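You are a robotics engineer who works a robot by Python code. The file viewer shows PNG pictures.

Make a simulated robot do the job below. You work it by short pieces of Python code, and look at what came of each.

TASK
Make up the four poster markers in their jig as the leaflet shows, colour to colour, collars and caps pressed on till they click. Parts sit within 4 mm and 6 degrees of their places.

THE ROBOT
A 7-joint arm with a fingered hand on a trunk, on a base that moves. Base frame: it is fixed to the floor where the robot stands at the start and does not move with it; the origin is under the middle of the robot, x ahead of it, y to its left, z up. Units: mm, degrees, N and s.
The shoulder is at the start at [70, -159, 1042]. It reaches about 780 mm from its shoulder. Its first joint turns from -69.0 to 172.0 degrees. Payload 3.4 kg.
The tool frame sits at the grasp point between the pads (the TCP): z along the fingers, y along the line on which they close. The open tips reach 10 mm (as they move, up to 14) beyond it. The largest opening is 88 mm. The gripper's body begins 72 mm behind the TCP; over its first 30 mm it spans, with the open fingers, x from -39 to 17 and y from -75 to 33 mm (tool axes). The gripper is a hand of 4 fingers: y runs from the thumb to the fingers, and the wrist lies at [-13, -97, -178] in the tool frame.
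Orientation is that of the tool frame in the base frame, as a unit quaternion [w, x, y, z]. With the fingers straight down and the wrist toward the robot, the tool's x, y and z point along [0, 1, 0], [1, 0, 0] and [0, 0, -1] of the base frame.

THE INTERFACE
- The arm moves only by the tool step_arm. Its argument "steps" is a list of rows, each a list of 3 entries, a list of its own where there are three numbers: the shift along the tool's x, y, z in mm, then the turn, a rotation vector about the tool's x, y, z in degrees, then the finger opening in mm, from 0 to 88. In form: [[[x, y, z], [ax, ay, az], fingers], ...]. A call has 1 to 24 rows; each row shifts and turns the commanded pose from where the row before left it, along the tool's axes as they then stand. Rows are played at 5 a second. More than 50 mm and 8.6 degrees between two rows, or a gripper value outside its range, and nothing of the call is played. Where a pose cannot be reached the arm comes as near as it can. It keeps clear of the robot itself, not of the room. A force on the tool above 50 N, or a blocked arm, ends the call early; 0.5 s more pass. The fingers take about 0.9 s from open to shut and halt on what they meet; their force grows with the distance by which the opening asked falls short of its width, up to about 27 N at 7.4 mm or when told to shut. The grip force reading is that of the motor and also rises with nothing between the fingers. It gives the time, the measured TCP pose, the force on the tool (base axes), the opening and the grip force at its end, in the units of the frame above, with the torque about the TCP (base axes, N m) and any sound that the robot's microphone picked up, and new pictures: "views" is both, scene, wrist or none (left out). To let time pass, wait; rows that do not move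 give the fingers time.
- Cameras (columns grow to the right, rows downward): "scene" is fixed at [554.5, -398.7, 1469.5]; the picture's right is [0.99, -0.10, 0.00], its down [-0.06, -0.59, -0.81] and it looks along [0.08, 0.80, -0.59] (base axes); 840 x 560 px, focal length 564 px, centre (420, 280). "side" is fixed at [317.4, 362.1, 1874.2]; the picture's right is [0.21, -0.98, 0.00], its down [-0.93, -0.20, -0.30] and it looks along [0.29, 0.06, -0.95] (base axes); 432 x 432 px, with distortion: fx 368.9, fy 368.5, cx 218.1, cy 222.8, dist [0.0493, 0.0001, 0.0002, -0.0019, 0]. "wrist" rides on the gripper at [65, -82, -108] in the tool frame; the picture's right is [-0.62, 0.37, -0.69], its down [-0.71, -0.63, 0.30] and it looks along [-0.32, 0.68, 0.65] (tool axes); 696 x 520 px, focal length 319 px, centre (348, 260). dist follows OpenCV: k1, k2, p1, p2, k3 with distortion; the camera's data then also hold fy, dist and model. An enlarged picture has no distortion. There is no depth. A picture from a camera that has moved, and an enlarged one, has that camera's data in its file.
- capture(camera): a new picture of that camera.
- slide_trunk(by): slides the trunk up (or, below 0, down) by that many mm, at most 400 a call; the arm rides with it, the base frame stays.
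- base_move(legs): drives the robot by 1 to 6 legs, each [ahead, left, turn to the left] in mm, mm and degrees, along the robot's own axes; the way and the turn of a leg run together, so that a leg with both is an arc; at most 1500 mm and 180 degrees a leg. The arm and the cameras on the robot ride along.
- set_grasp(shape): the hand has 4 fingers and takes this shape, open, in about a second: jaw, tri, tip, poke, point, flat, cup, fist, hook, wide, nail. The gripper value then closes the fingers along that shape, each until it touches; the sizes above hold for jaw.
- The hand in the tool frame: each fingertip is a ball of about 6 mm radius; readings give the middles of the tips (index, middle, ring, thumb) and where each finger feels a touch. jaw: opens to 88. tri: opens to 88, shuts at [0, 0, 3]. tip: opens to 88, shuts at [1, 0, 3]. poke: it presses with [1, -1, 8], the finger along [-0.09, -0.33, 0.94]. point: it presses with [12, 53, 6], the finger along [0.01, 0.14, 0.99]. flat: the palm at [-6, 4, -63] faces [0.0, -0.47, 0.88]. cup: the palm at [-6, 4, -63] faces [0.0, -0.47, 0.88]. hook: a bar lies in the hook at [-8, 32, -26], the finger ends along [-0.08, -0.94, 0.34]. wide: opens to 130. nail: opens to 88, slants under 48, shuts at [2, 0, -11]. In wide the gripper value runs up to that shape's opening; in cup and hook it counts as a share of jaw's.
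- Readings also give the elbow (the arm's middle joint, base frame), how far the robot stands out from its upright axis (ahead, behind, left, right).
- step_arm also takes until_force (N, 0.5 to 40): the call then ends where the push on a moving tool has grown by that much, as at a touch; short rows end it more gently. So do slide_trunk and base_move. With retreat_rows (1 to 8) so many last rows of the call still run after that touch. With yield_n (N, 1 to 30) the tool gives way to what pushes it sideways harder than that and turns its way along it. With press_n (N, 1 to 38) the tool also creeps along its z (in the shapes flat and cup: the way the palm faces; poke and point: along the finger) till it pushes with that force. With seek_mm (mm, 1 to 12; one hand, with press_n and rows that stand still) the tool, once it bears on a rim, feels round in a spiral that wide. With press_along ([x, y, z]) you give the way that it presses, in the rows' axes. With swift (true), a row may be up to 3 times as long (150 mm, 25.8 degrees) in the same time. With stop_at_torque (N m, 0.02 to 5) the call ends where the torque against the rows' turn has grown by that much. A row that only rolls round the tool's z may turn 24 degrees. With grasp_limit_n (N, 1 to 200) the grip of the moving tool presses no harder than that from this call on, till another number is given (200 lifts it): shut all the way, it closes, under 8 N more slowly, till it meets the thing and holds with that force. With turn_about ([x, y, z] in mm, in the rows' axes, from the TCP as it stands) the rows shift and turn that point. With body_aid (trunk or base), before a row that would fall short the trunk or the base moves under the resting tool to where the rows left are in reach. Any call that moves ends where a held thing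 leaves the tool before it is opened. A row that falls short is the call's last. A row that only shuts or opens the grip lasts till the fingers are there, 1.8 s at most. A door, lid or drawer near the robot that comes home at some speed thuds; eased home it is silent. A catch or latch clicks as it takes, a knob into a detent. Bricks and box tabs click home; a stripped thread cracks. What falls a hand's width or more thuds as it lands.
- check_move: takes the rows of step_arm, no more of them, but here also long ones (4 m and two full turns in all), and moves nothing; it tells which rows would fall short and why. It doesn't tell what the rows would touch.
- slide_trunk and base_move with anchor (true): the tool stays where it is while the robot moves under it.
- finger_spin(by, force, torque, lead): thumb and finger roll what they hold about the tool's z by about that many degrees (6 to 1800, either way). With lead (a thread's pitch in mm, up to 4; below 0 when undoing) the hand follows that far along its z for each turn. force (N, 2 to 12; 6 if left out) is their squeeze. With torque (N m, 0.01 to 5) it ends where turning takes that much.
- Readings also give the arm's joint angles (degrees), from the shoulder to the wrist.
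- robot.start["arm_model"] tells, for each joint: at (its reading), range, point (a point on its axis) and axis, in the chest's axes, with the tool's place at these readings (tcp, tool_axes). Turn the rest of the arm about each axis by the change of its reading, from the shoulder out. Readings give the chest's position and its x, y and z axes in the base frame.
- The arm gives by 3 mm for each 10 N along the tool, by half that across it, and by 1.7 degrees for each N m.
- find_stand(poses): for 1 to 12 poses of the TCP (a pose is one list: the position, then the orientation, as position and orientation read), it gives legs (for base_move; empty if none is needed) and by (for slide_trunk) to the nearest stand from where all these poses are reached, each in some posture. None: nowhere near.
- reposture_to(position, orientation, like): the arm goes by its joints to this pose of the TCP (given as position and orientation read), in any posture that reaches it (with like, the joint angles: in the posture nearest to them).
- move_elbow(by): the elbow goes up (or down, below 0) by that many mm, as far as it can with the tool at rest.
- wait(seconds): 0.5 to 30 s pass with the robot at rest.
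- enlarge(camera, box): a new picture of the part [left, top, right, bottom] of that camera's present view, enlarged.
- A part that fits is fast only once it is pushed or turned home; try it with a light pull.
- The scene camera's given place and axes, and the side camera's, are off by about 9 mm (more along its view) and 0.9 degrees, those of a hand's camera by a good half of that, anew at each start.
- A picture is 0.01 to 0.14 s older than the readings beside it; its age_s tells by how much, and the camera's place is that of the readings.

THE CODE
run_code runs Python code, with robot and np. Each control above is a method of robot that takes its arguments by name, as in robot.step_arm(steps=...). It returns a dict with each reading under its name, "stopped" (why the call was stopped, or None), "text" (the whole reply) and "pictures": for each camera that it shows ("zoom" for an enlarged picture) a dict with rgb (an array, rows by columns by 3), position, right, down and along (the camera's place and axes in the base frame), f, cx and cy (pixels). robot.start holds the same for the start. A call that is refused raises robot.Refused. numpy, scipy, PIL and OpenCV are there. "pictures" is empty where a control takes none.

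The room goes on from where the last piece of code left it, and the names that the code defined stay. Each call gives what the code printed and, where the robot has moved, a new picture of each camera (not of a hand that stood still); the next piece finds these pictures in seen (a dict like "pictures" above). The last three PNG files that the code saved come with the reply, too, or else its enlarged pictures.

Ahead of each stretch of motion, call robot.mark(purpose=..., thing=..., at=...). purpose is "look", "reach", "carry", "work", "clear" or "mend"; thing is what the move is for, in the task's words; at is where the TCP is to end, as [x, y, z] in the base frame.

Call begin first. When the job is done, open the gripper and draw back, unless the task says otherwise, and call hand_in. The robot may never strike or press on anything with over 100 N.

Request:
begin()

```text
The code runs in /workdir/runs/start0.
time: 0.0
position: [405.1, 212.0, 1170.6]
orientation: [-0.002, 0.707, 0.707, 0.0]
ft_force: [-0.1, 0.1, 0.6]
wrist_torque: [-0.02, -0.01, 0.02]
finger_gap: 87.7
gripper_force: 0.1
shape: jaw
fingertips: [[4.9, 48.8, 2.6], [-8.9, 49.3, 2.6], [-23.2, 50.5, -0.2], [0.2, -49.9, 1.3]]
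joint angles: [140.9, -13.2, 92.0, 57.6, 102.2, 96.2, -108.3]
elbow: [239.8, -66.6, 1247.9]
trunk travel left (down, up): [-664.0, 176.0]
robot x, y, heading: [1.1, -0.8, 0.0]
stands out: [469.0, 225.0, 296.0, 222.0]
chest position: [0.0, 0.6, 1040.1]
chest axes: [[1.0, 0.0, -0.0004], [0.0, 1.0, 0.0], [0.0004, 0.0, 1.0]]
at 0 s; pictures: scene, wrist, side
```

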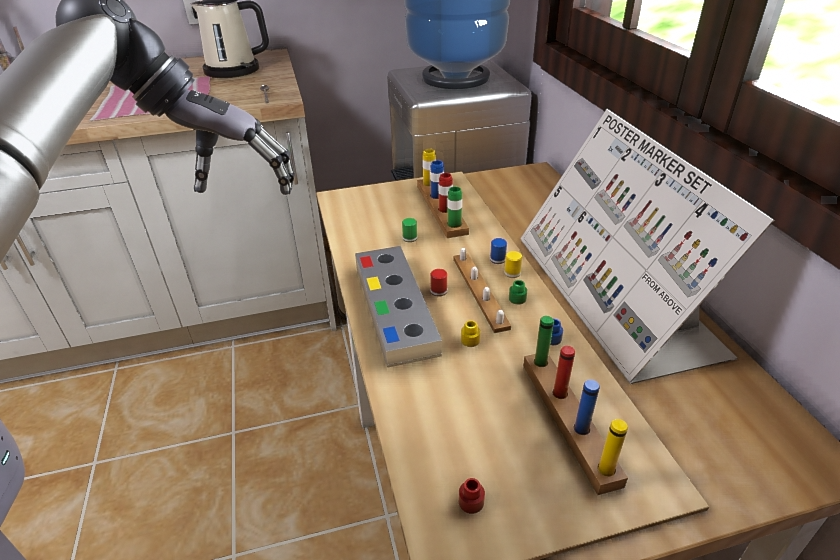

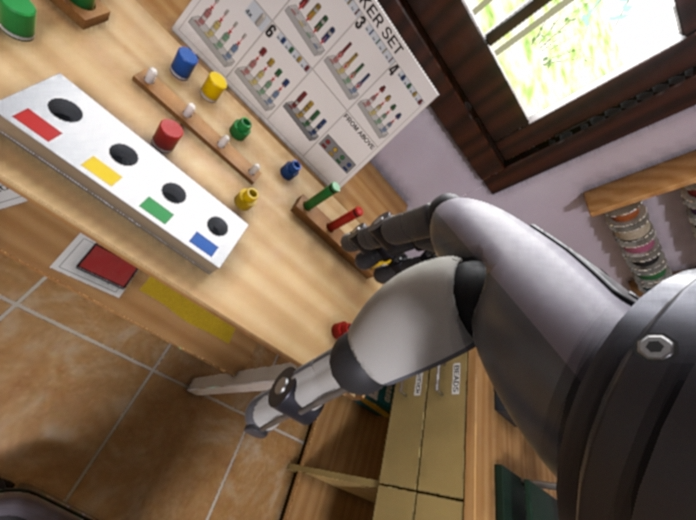

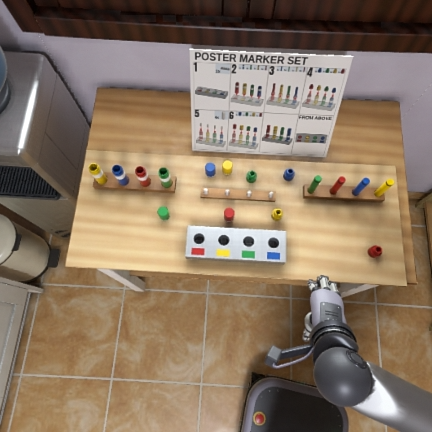

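```python
from PIL import Image
import cv2, json
def save(rgb,name):
    Image.fromarray(np.asarray(rgb).astype(np.uint8)).save(name)
print(robot.start.keys())
print(robot.start['arm_model'])
for k,v in robot.start['pictures'].items():
    print(k,{a:b for a,b in v.items() if a!='rgb'})
r=robot.enlarge(camera='side',box=[185,45,355,165]); save(r['pictures']['zoom']['rgb'],'z1.png')
print({a:b for a,b in r['pictures']['zoom'].items() if a!='rgb'})
r=robot.enlarge(camera='scene',box=[515,100,785,390]); save(r['pictures']['zoom']['rgb'],'z2.png')
print(r['text'])
```

```text
dict_keys(['stopped', 'text', 'time', 'position', 'orientation', 'ft_force', 'wrist_torque', 'finger_gap', 'gripper_force', 'shape', 'fingertips', 'joint angles', 'elbow', 'trunk travel left (down, up)', 'robot x, y, heading', 'stands out', 'chest position', 'chest axes', 'pictures', 'arm_model'])
{'at': [140.94, -13.17, 91.98, 57.6, 102.2, 96.2, -108.33], 'range': [[-66.0, 170.0], [-23.0, 147.0], [-147.0, 147.0], [2.0, 144.0], [-164.0, 164.0], [-115.0, 115.0], [-172.0, 172.0]], 'point': [[69.6, -92.1, 0.3], [69.6, -158.7, 0.3], [121.1, -139.6, 63.8], [236.3, -67.2, 207.4], [271.0, 11.7, 253.7], [307.7, 199.2, 308.2], [340.8, 199.2, 264.2]], 'axis': [[0.0, -1.0, 0.0], [0.7767, 0.0, -0.6299], [0.6133, 0.2279, 0.7563], [-0.7713, -0.0336, 0.6356], [0.1849, 0.9437, 0.2742], [-0.7583, 0.3145, -0.5711], [0.6016, -0.0001, -0.7988]], 'slides': [False, False, False, False, False, False, False], 'tcp': [404.6, 211.8, 130.3], 'tool_axes': [[0.0, 1.0, -0.0002], [1.0, 0.0, -0.0003], [-0.0003, -0.0002, -1.0]]}
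scene {'position': array([ 554.5, -398.7, 1469.5]), 'right': array([ 0.9948, -0.1014,  0.    ]), 'down': array([-0.0601, -0.5901, -0.8051]), 'along': array([ 0.0816,  0.801 , -0.5931]), 'f': 564.3, 'cx': 420.0, 'cy': 280.0, 'age_s': 0.021}
wrist {'position': array([ 322.6,  277.4, 1279.5]), 'right': array([ 0.3697, -0.6196,  0.6924]), 'down': array([-0.6301, -0.7148, -0.3032]), 'along': array([ 0.6828, -0.3241, -0.6547]), 'f': 319.1, 'cx': 348.0, 'cy': 260.0, 'age_s': 0.018}
side {'position': array([ 317.4,  362.1, 1874.2]), 'right': array([ 0.2142, -0.9768,  0.    ]), 'down': array([-0.9327, -0.2045, -0.2971]), 'along': array([ 0.2902,  0.0636, -0.9548]), 'f': 368.9, 'cx': 218.1, 'cy': 222.8, 'fy': 368.5, 'dist': array([ 0.0493,  0.0001,  0.0002, -0.0019,  0.    ]), 'model': 'radial', 'age_s': 0.037}
{'position': array([ 317.4,  362.1, 1874.2]), 'right': array([ 0.2142, -0.9768,  0.    ]), 'down': array([-0.9327, -0.2045, -0.2971]), 'along': array([ 0.2902,  0.0636, -0.9548]), 'f': 942.2, 'cx': 84.2, 'cy': 514.1, 'age_s': 0.037}
1.93 times; it has an f, cx and cy of its own
at 0 s; pictures: z1.png, z2.png
```

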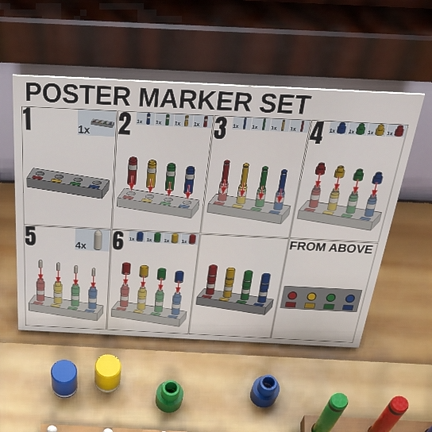

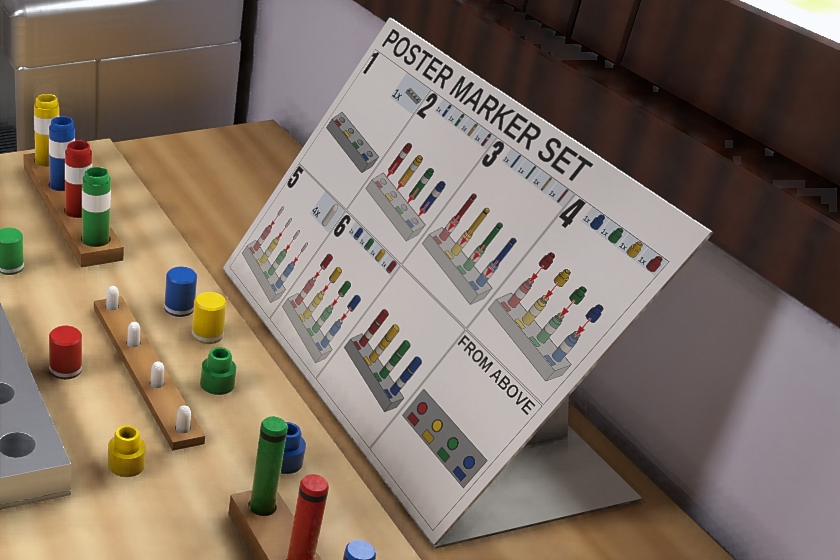

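```python
def zoom(cam,box,name=None):
    r=robot.enlarge(camera=cam,box=list(box)); p=r['pictures']['zoom']
    if name: save(p['rgb'],name)
    return p
def mont(ims,cols):
    h,w=ims[0].shape[:2]
    rows=(len(ims)+cols-1)//cols
    M=np.zeros((rows*h,cols*w,3),np.uint8)
    for i,a in enumerate(ims):
        M[(i//cols)*h:(i//cols)*h+a.shape[0],(i%cols)*w:(i%cols)*w+a.shape[1]]=a[:h,:w]
    return M
ims=[zoom('side',b)['rgb'] for b in ([222,60,272,110],[262,62,312,112],[300,63,350,113],[188,105,238,155],[222,105,272,155],[258,107,308,157])]
save(mont(ims,3),'z1.png')
zoom('scene',[585,125,705,265],'z2.png');zoom('scene',[520,180,660,320],'z3.png')
```

```text
at 0 s; pictures: z1.png, z2.png, z3.png
```

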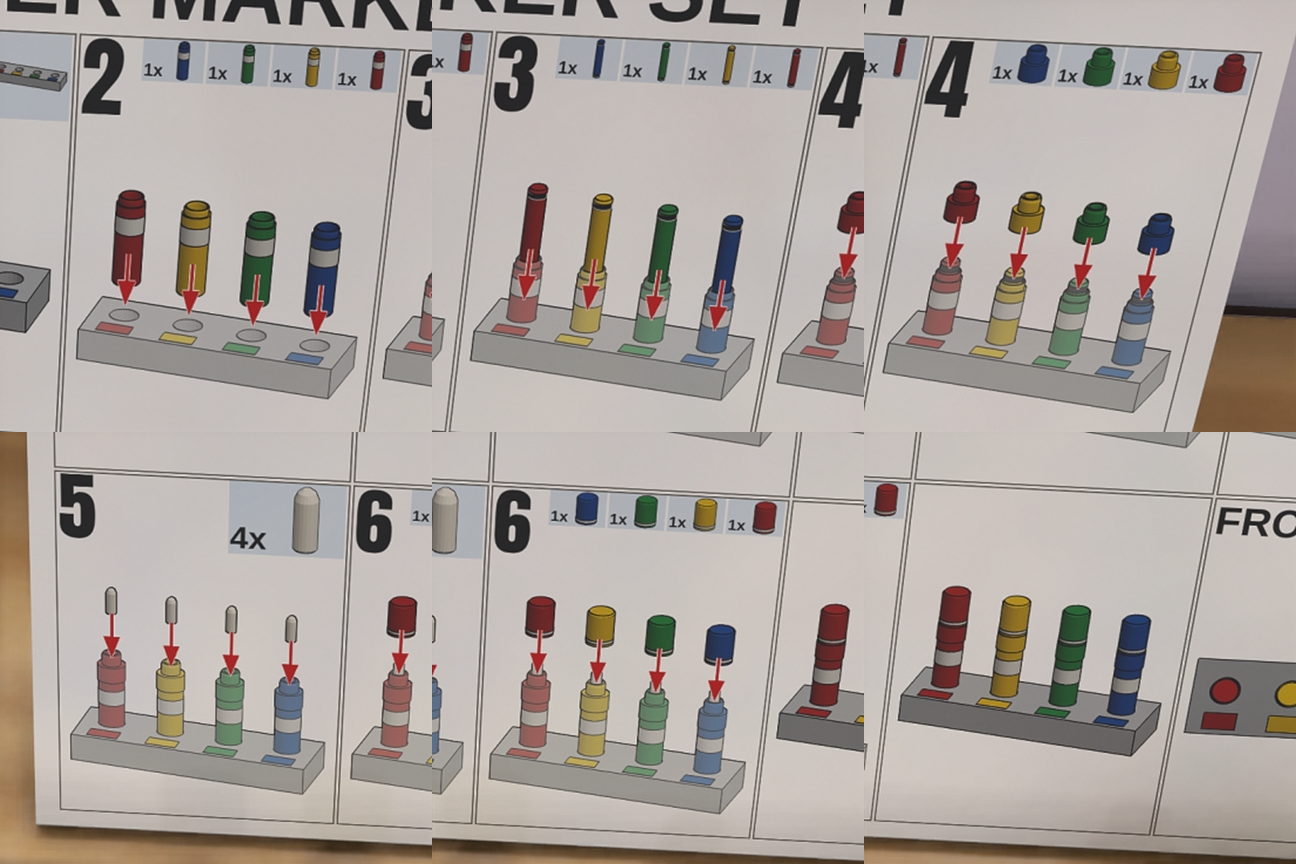

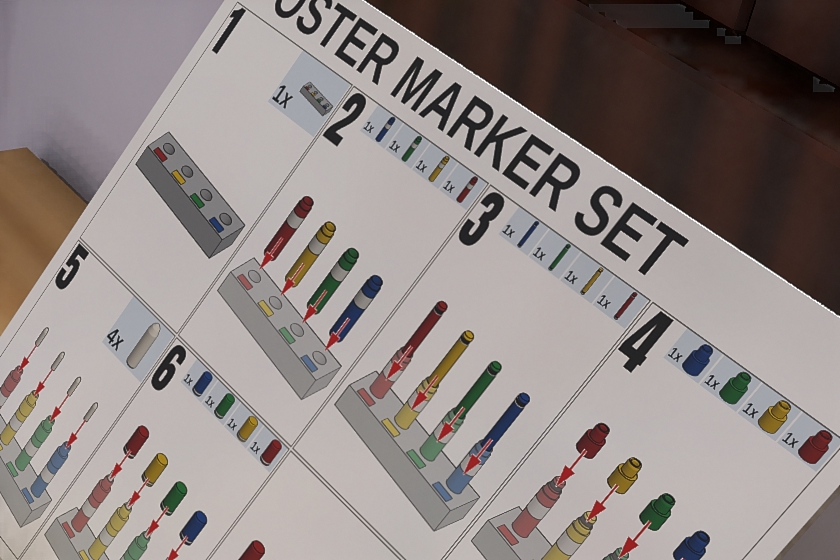

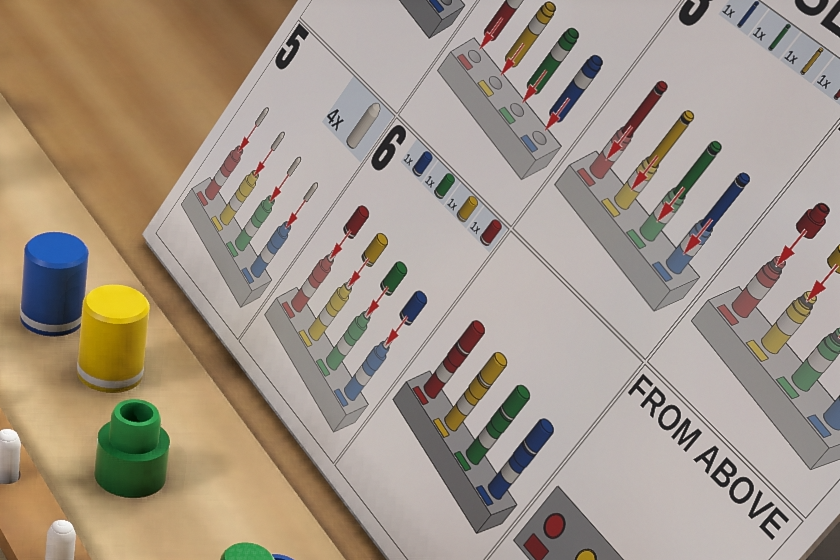

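```python
Z={}
Z['s_bar']=zoom('scene',[380,140,530,250],'z1.png')
Z['s_jig']=zoom('scene',[340,240,530,370],'z2.png')
Z['s_core']=zoom('scene',[440,300,700,520],'z3.png')
for k,p in Z.items(): print(k,p['f'],p['cx'],p['cy'],p['rgb'].shape)
```

```text
s_bar 2872.7 241.8 712.7 (560, 840, 3)
s_jig 2430.8 355.4 172.3 (560, 840, 3)
s_core 1436.4 38.2 -50.9 (560, 840, 3)
at 0 s; pictures: z1.png, z2.png, z3.png
```

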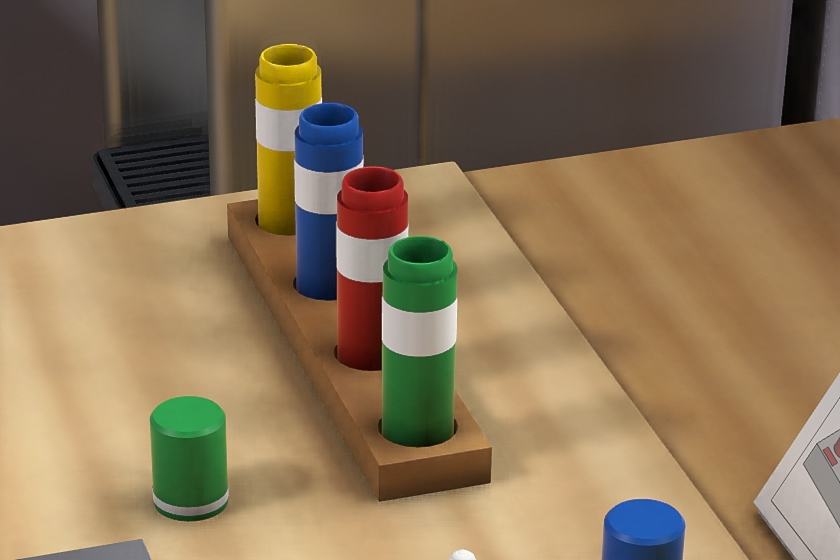

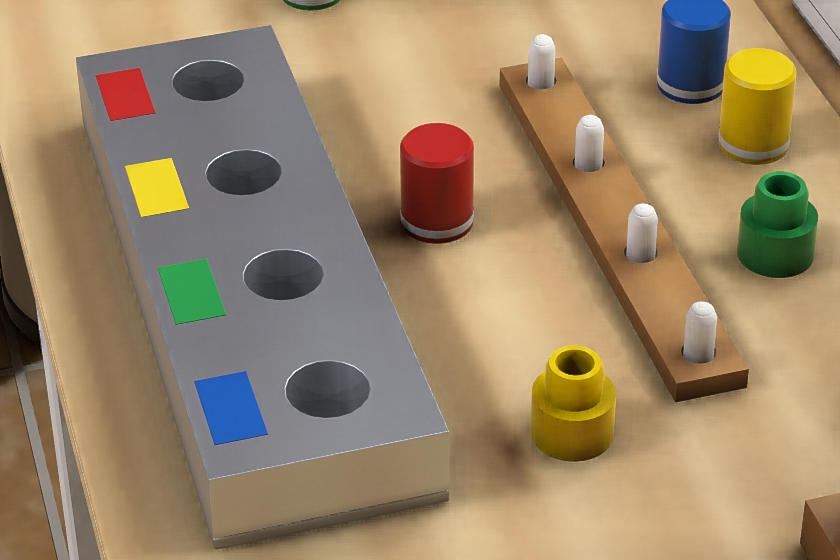

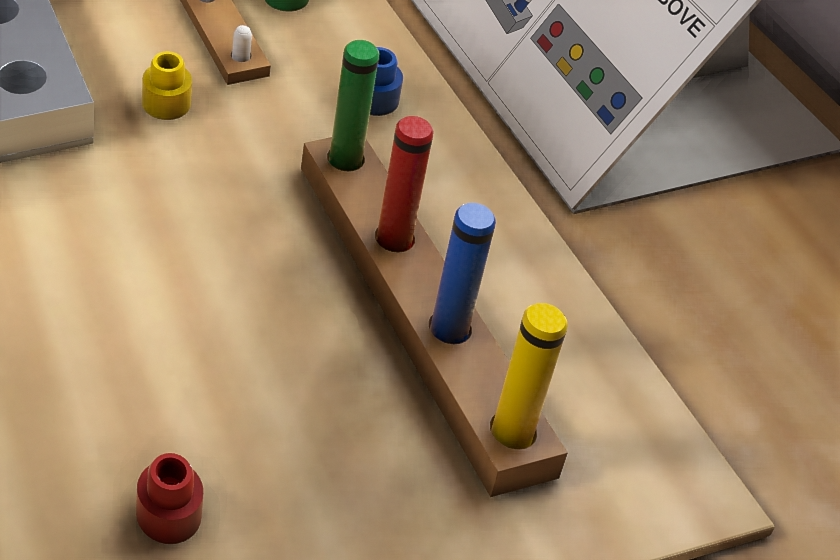

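```python
Z['t_bar']=zoom('side',[80,140,190,250])
Z['t_jig']=zoom('side',[180,155,300,275])
Z['t_core']=zoom('side',[295,160,405,270])
for i,k in enumerate(['t_bar','t_jig','t_core']):
    save(cv2.resize(Z[k]['rgb'],None,fx=2,fy=2,interpolation=cv2.INTER_CUBIC),f'z{i+1}.png')
for k,p in Z.items(): print(k,p['f'],p['cx'],p['cy'],p['rgb'].shape)
```

```text
s_bar 2872.7 241.8 712.7 (560, 840, 3)
s_jig 2430.8 355.4 172.3 (560, 840, 3)
s_core 1436.4 38.2 -50.9 (560, 840, 3)
t_bar 1450.9 540.1 325.0 (432, 432, 3)
t_jig 1329.1 137.1 243.9 (432, 432, 3)
t_core 1450.9 -299.1 246.6 (432, 432, 3)
at 0 s; pictures: z1.png, z2.png, z3.png
```

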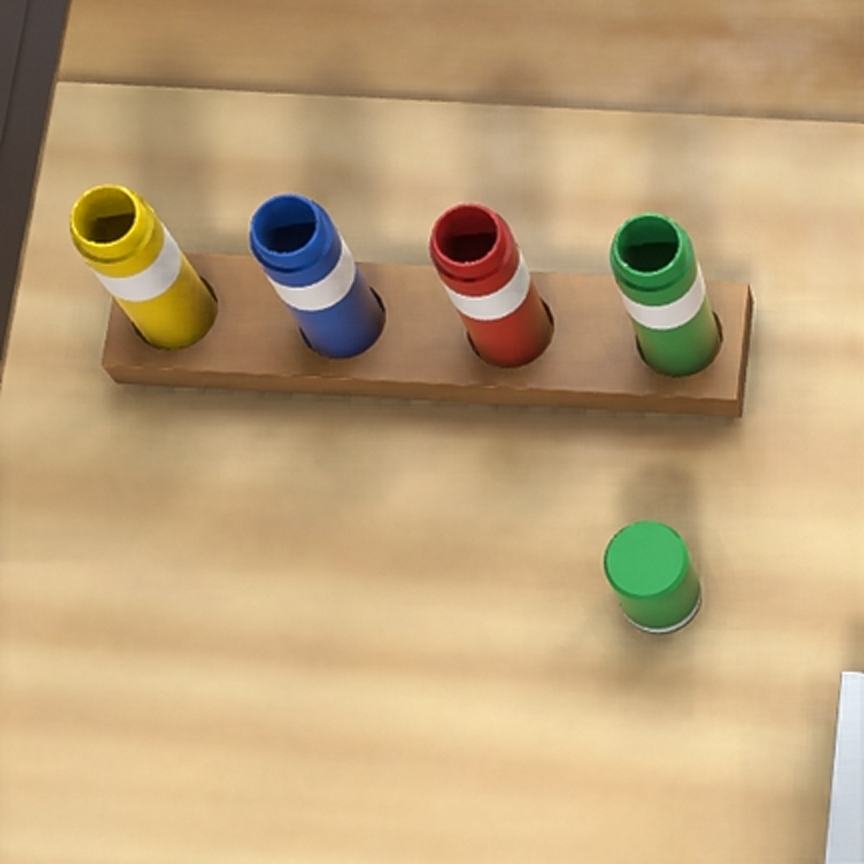

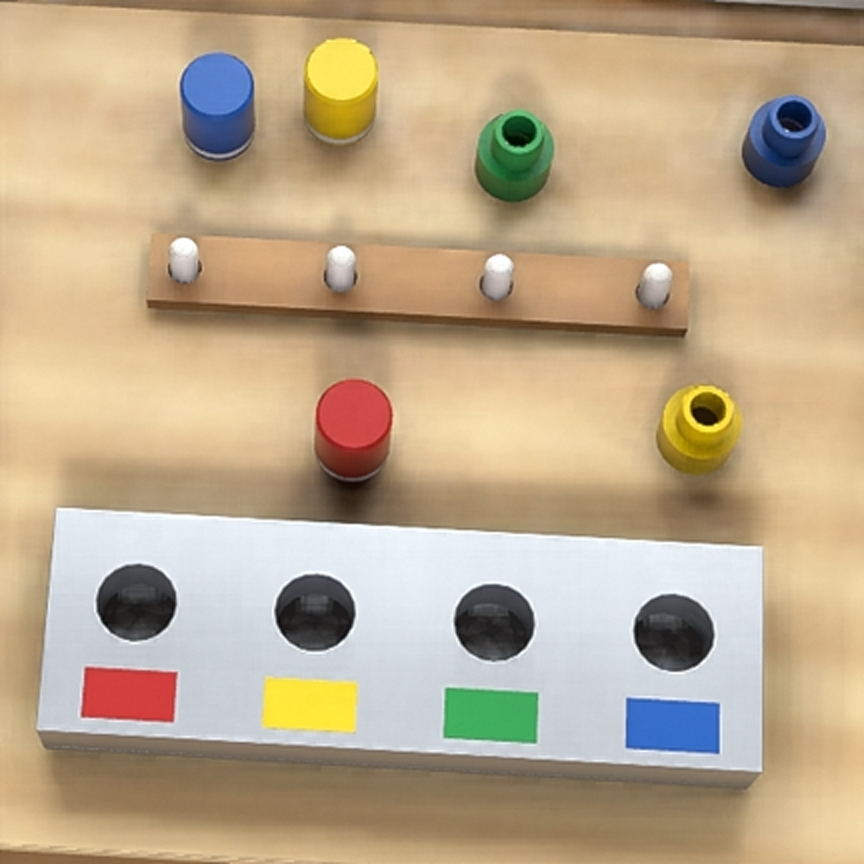

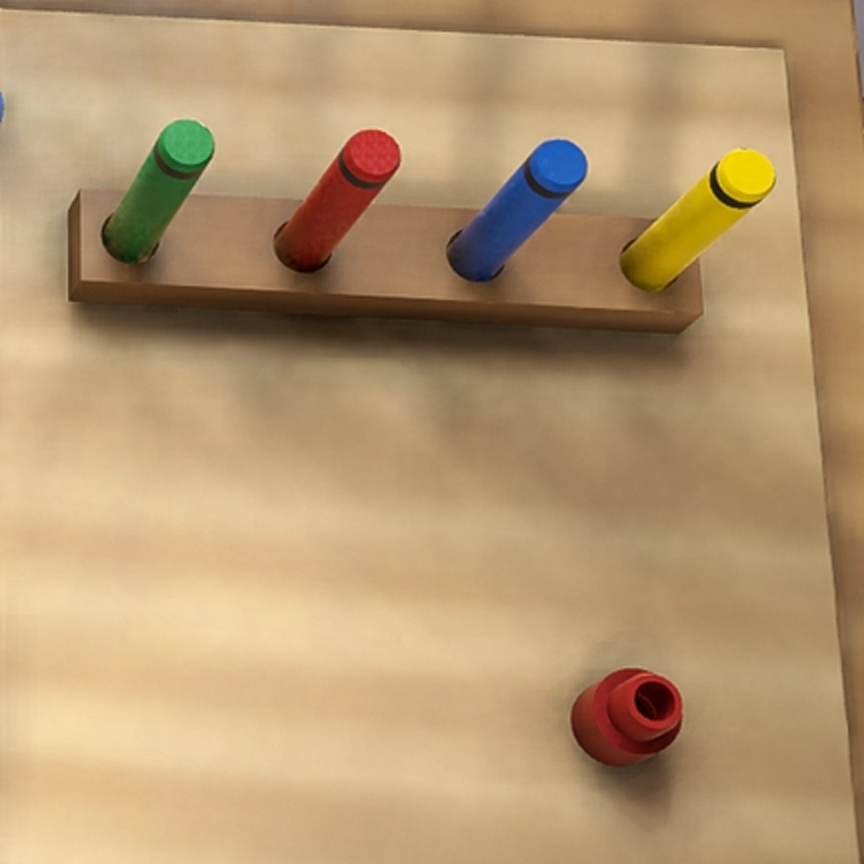

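```python
from scipy.spatial.transform import Rotation as Rot
from scipy.optimize import least_squares
np.set_printoptions(precision=2,suppress=True,linewidth=160)
def ray(p,uv):
    d=p['right']*(uv[0]-p['cx'])/p['f']+p['down']*(uv[1]-p['cy'])/p['f']+p['along']
    return np.array(p['position'],float),d/np.linalg.norm(d)
def tri(rs):
    A=np.zeros((3,3));b=np.zeros(3)
    for o,d in rs:
        M=np.eye(3)-np.outer(d,d);A+=M;b+=M@o
    x=np.linalg.solve(A,b)
    return x,[np.linalg.norm(np.cross(x-o,d)) for o,d in rs]
h=lambda u,v:(u/2,v/2)
pts={
'barY':[('s_bar',(288,55)),('t_bar',h(104,214))],
'barB':[('s_bar',(328,116)),('t_bar',h(285,224))],
'barR':[('s_bar',(372,180)),('t_bar',h(466,234))],
'barG':[('s_bar',(420,250)),('t_bar',h(647,243))],
'capG':[('s_bar',(188,415)),('t_bar',h(646,557))],
'capB':[('s_bar',(644,519)),('t_jig',h(217,84))],
'rk1':[('s_bar',(379,464)),('t_bar',h(739,399))],
'rk1b':[('s_bar',(379,500)),('t_bar',h(741,416))],
'rk2':[('s_bar',(491,447)),('t_bar',h(750,286))],
'rk3':[('s_bar',(227,204)),('t_bar',h(103,366))],
'hR':[('s_jig',(208,80)),('t_jig',h(136,601))],
'hY':[('s_jig',(243,172)),('t_jig',h(315,611))],
'hG':[('s_jig',(283,274)),('t_jig',h(494,622))],
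'hB':[('s_jig',(327,388)),('t_jig',h(673,632))],
'j1':[('s_jig',(77,57)),('t_jig',h(37,730))],
'j2':[('s_jig',(271,26)),('t_jig',h(57,508))],
'j3':[('s_jig',(209,478)),('t_jig',h(761,772))],
'j4':[('s_jig',(448,431)),('t_jig',h(763,546))],
'capR':[('s_jig',(437,143)),('t_jig',h(354,413))],
'capY':[('s_jig',(760,66)),('t_jig',h(341,69))],
'colY':[('s_jig',(574,361)),('t_jig',h(708,408))],
'colG':[('s_jig',(782,185)),('t_jig',h(520,131))],
'n1':[('s_jig',(541,38)),('t_jig',h(183,246))],
'n2':[('s_jig',(590,119)),('t_jig',h(341,254))],
'n3':[('s_jig',(642,208)),('t_jig',h(499,262))],
'n4':[('s_jig',(701,306)),('t_jig',h(657,271))],
'corG':[('s_core',(361,51)),('t_core',h(187,144))],
'corR':[('s_core',(414,129)),('t_core',h(374,153))],
'corB':[('s_core',(475,218)),('t_core',h(560,164))],
'corY':[('s_core',(545,319)),('t_core',h(747,174))],
'colR':[('s_core',(171,469)),('t_core',h(655,700))],
'board':[('s_core',(773,526)),('t_core',h(783,48))],
'board2':[('s_bar',(455,161)),('t_bar',h(57,82))],
}
P0={}
for k,v in pts.items():
    x,e=tri([ray(Z[a],uv) for a,uv in v]);P0[k]=x;print(k,x,np.array(e))
Z['w0']=robot.start['pictures']['wrist']
Z['w0a']=zoom('wrist',[0,40,260,280],'z1.png')
Z['w0b']=zoom('wrist',[130,40,400,250],'z2.png')
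```

```text
barY [690.73 795.92 944.13] [6.72 6.72]
barB [700.84 732.61 943.35] [6.56 6.56]
barR [710.9  669.1  943.48] [6.7 6.7]
barG [721.2  605.86 943.41] [6.67 6.67]
capG [626.87 590.13 883.49] [7.3 7.3]
capB [789.04 488.19 887.96] [7.61 7.61]
rk1 [701.83 576.64 863.72] [7.95 7.95]
rk1b [702.24 578.01 845.71] [8.26 8.26]
rk2 [748.07 583.93 864.03] [8.5 8.5]
rk3 [663.75 814.68 862.99] [8.03 8.03]
hR [572.03 472.42 876.14] [7.57 7.57]
hY [582.85 403.56 876.39] [7.47 7.47]
hG [593.67 334.88 876.65] [7.79 7.79]
hB [604.49 266.44 877.05] [7.79 7.79]
j1 [515.07 498.21 874.81] [8.22 8.22]
j2 [602.14 511.24 876.73] [7.69 7.69]
j3 [558.38 224.55 875.96] [8.46 8.46]
j4 [645.58 237.88 878.06] [7.49 7.49]
capR [663.1  404.84 883.97] [7.5 7.5]
capY [806.37 439.95 888.33] [7.63 7.63]
colY [696.43 268.31 880.24] [7.46 7.46]
colG [797.53 363.14 882.7 ] [7.68 7.68]
n1 [720.28 487.23 877.83] [7.46 7.46]
n2 [730.73 423.98 877.59] [7.51 7.51]
n3 [740.68 360.8  877.63] [7.22 7.22]
n4 [750.72 297.69 877.65] [7.42 7.42]
corG [787.14 184.84 951.16] [6.56 6.56]
corR [797.07 121.13 951.63] [6.25 6.25]
corB [806.83  57.73 951.8 ] [6.42 6.42]
corY [816.33  -5.39 953.04] [6.48 6.48]
colR [647.43 -16.82 881.37] [8.02 8.02]
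board [927.57 -55.54 852.01] [7.26 7.26]
board2 [781.33 876.61 848.95] [8.89 8.89]
at 0 s; pictures: z1.png, z2.png
```

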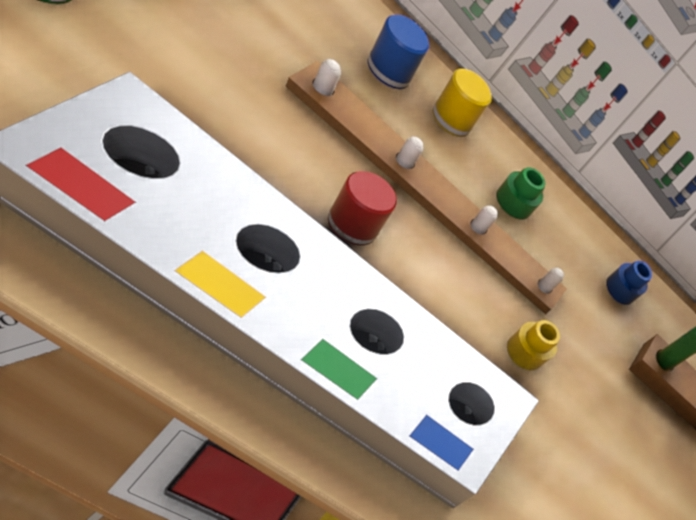

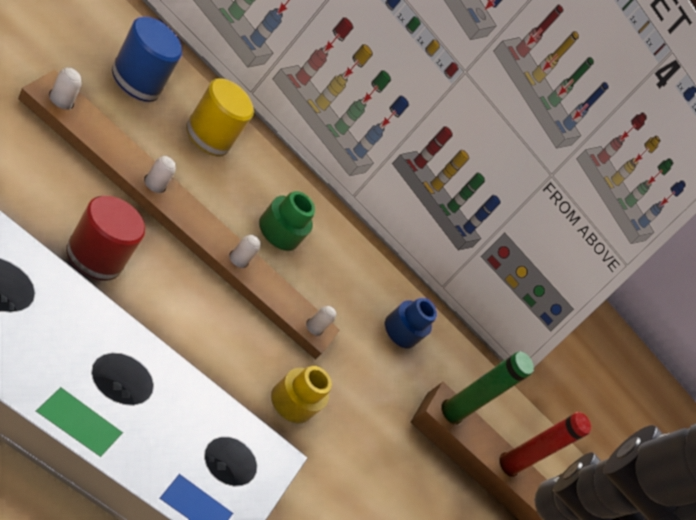

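```python
Z['s_hand']=zoom('scene',[170,95,320,205],'z1.png')
Z['t_hand']=zoom('side',[288,268,360,340]); save(cv2.resize(Z['t_hand']['rgb'],None,fx=2,fy=2,interpolation=cv2.INTER_CUBIC),'z2.png')
Z['w_hand']=zoom('wrist',[220,190,480,450],'z3.png')
def proj(p,X):
    X=np.atleast_2d(np.array(X,float))-p['position']
    z=X@p['along']
    return np.c_[p['cx']+p['f']*(X@p['right'])/z,p['cy']+p['f']*(X@p['down'])/z]
def RT(r):
    q=r['orientation'];return Rot.from_quat([q[1],q[2],q[3],q[0]]).as_matrix(),np.array(r['position'],float)
R,T=RT(robot.start)
tips=np.array(robot.start['fingertips'])@R.T+T
print(tips)
for k in ['s_hand','t_hand','w_hand']: print(k,proj(Z[k],tips))
print(robot.start['position'],robot.start['orientation'])
```

```text
[[ 453.89  216.91 1167.88]
 [ 454.39  203.11 1167.84]
 [ 455.6   188.8  1170.59]
 [ 355.2   212.2  1169.44]]
s_hand [[607.61 446.77]
 [604.12 474.28]
 [601.67 492.4 ]
 [162.71 469.93]]
t_hand [[120.6   83.2 ]
 [164.06  91.03]
 [211.9   95.79]
 [ 90.38 404.53]]
w_hand [[374.56 120.25]
 [403.46 153.36]
 [439.84 181.97]
 [212.66 468.56]]
[405.1, 212.0, 1170.6] [-0.002, 0.707, 0.707, 0.0]
at 0 s; pictures: z1.png, z2.png, z3.png
```

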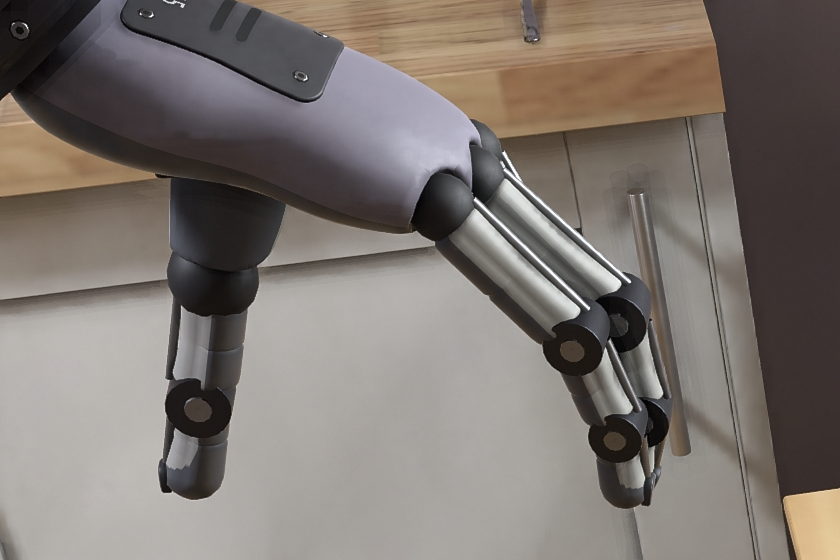

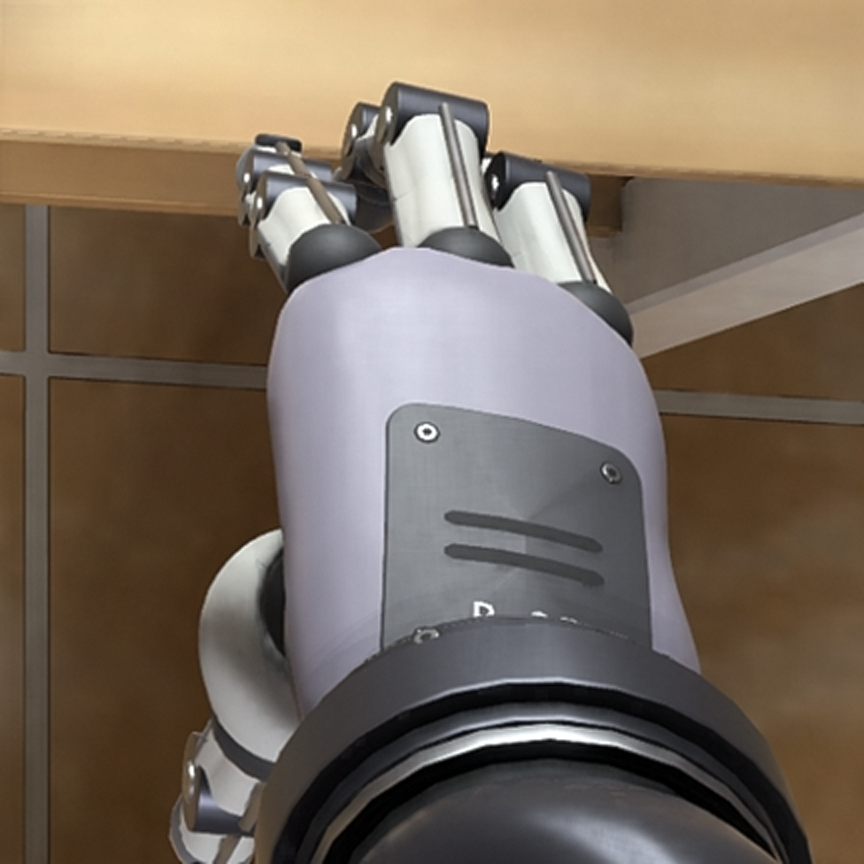

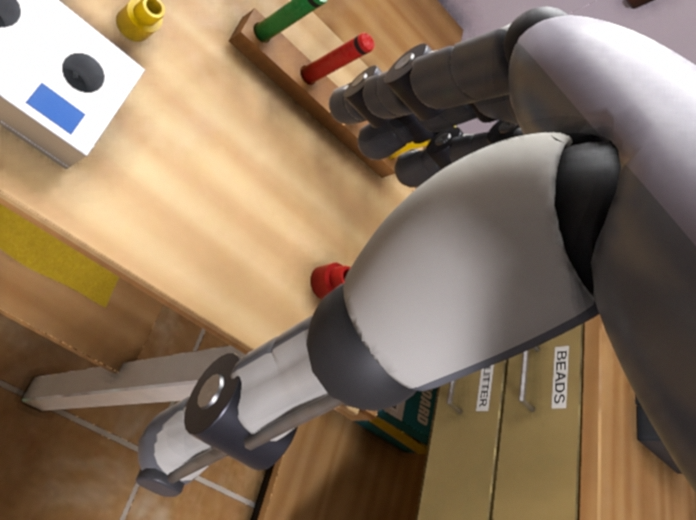

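```python
S0=robot.start['pictures']['scene'];T0=robot.start['pictures']['side']
def projfull(p,X):
    X=np.atleast_2d(np.array(X,float))-p['position']
    z=X@p['along'];a=(X@p['right'])/z;b=(X@p['down'])/z
    if 'dist' in p:
        k1,k2,p1,p2,k3=p['dist'];r2=a*a+b*b;s=1+k1*r2+k2*r2**2+k3*r2**3
        a,b=a*s+2*p1*a*b+p2*(r2+2*a*a),b*s+p1*(r2+2*b*b)+2*p2*a*b
    return np.c_[p['cx']+p['f']*a,p['cy']+p.get('fy',p['f'])*b]
def zoomat(cam,uv,mag=6,name=None):
    W,H={'scene':(840,560),'side':(432,432),'wrist':(696,520)}[cam]
    w,hh=W/mag,H/mag
    l=min(max(uv[0]-w/2,0),W-w);t=min(max(uv[1]-hh/2,0),H-hh)
    return zoom(cam,[int(round(l)),int(round(t)),int(round(l+w)),int(round(t+hh))],name)
P0['colB']=np.array([817.,255,882])
ZS={};ZT={}
for k in ['barY','barB','barR','barG','capG','capB','capY','capR','colY','colG','colB','colR','n1','n2','n3','n4','corG','corR','corB','corY','hR','hY','hG','hB']:
    c=P0[k]-[0,0,(35 if k[:3] in('bar','cor') else 10)]
    ZS[k]=zoomat('scene',projfull(S0,c)[0],6);ZT[k]=zoomat('side',projfull(T0,c)[0],6)
save(mont([ZS[k]['rgb'] for k in ['barG','hB','colY','n4']],2),'z1.png')
save(mont([ZS[k]['rgb'] for k in ['corG','corY','colR','capR']],2),'z2.png')
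save(mont([ZT[k]['rgb'] for k in ['barG','hB','colY','n2','corG','colR']],3),'z3.png')
print(ZS['hB']['f'],ZT['hB']['f'])
```

```text
3385.7 2212.3
at 0 s; pictures: z1.png, z2.png, z3.png
```

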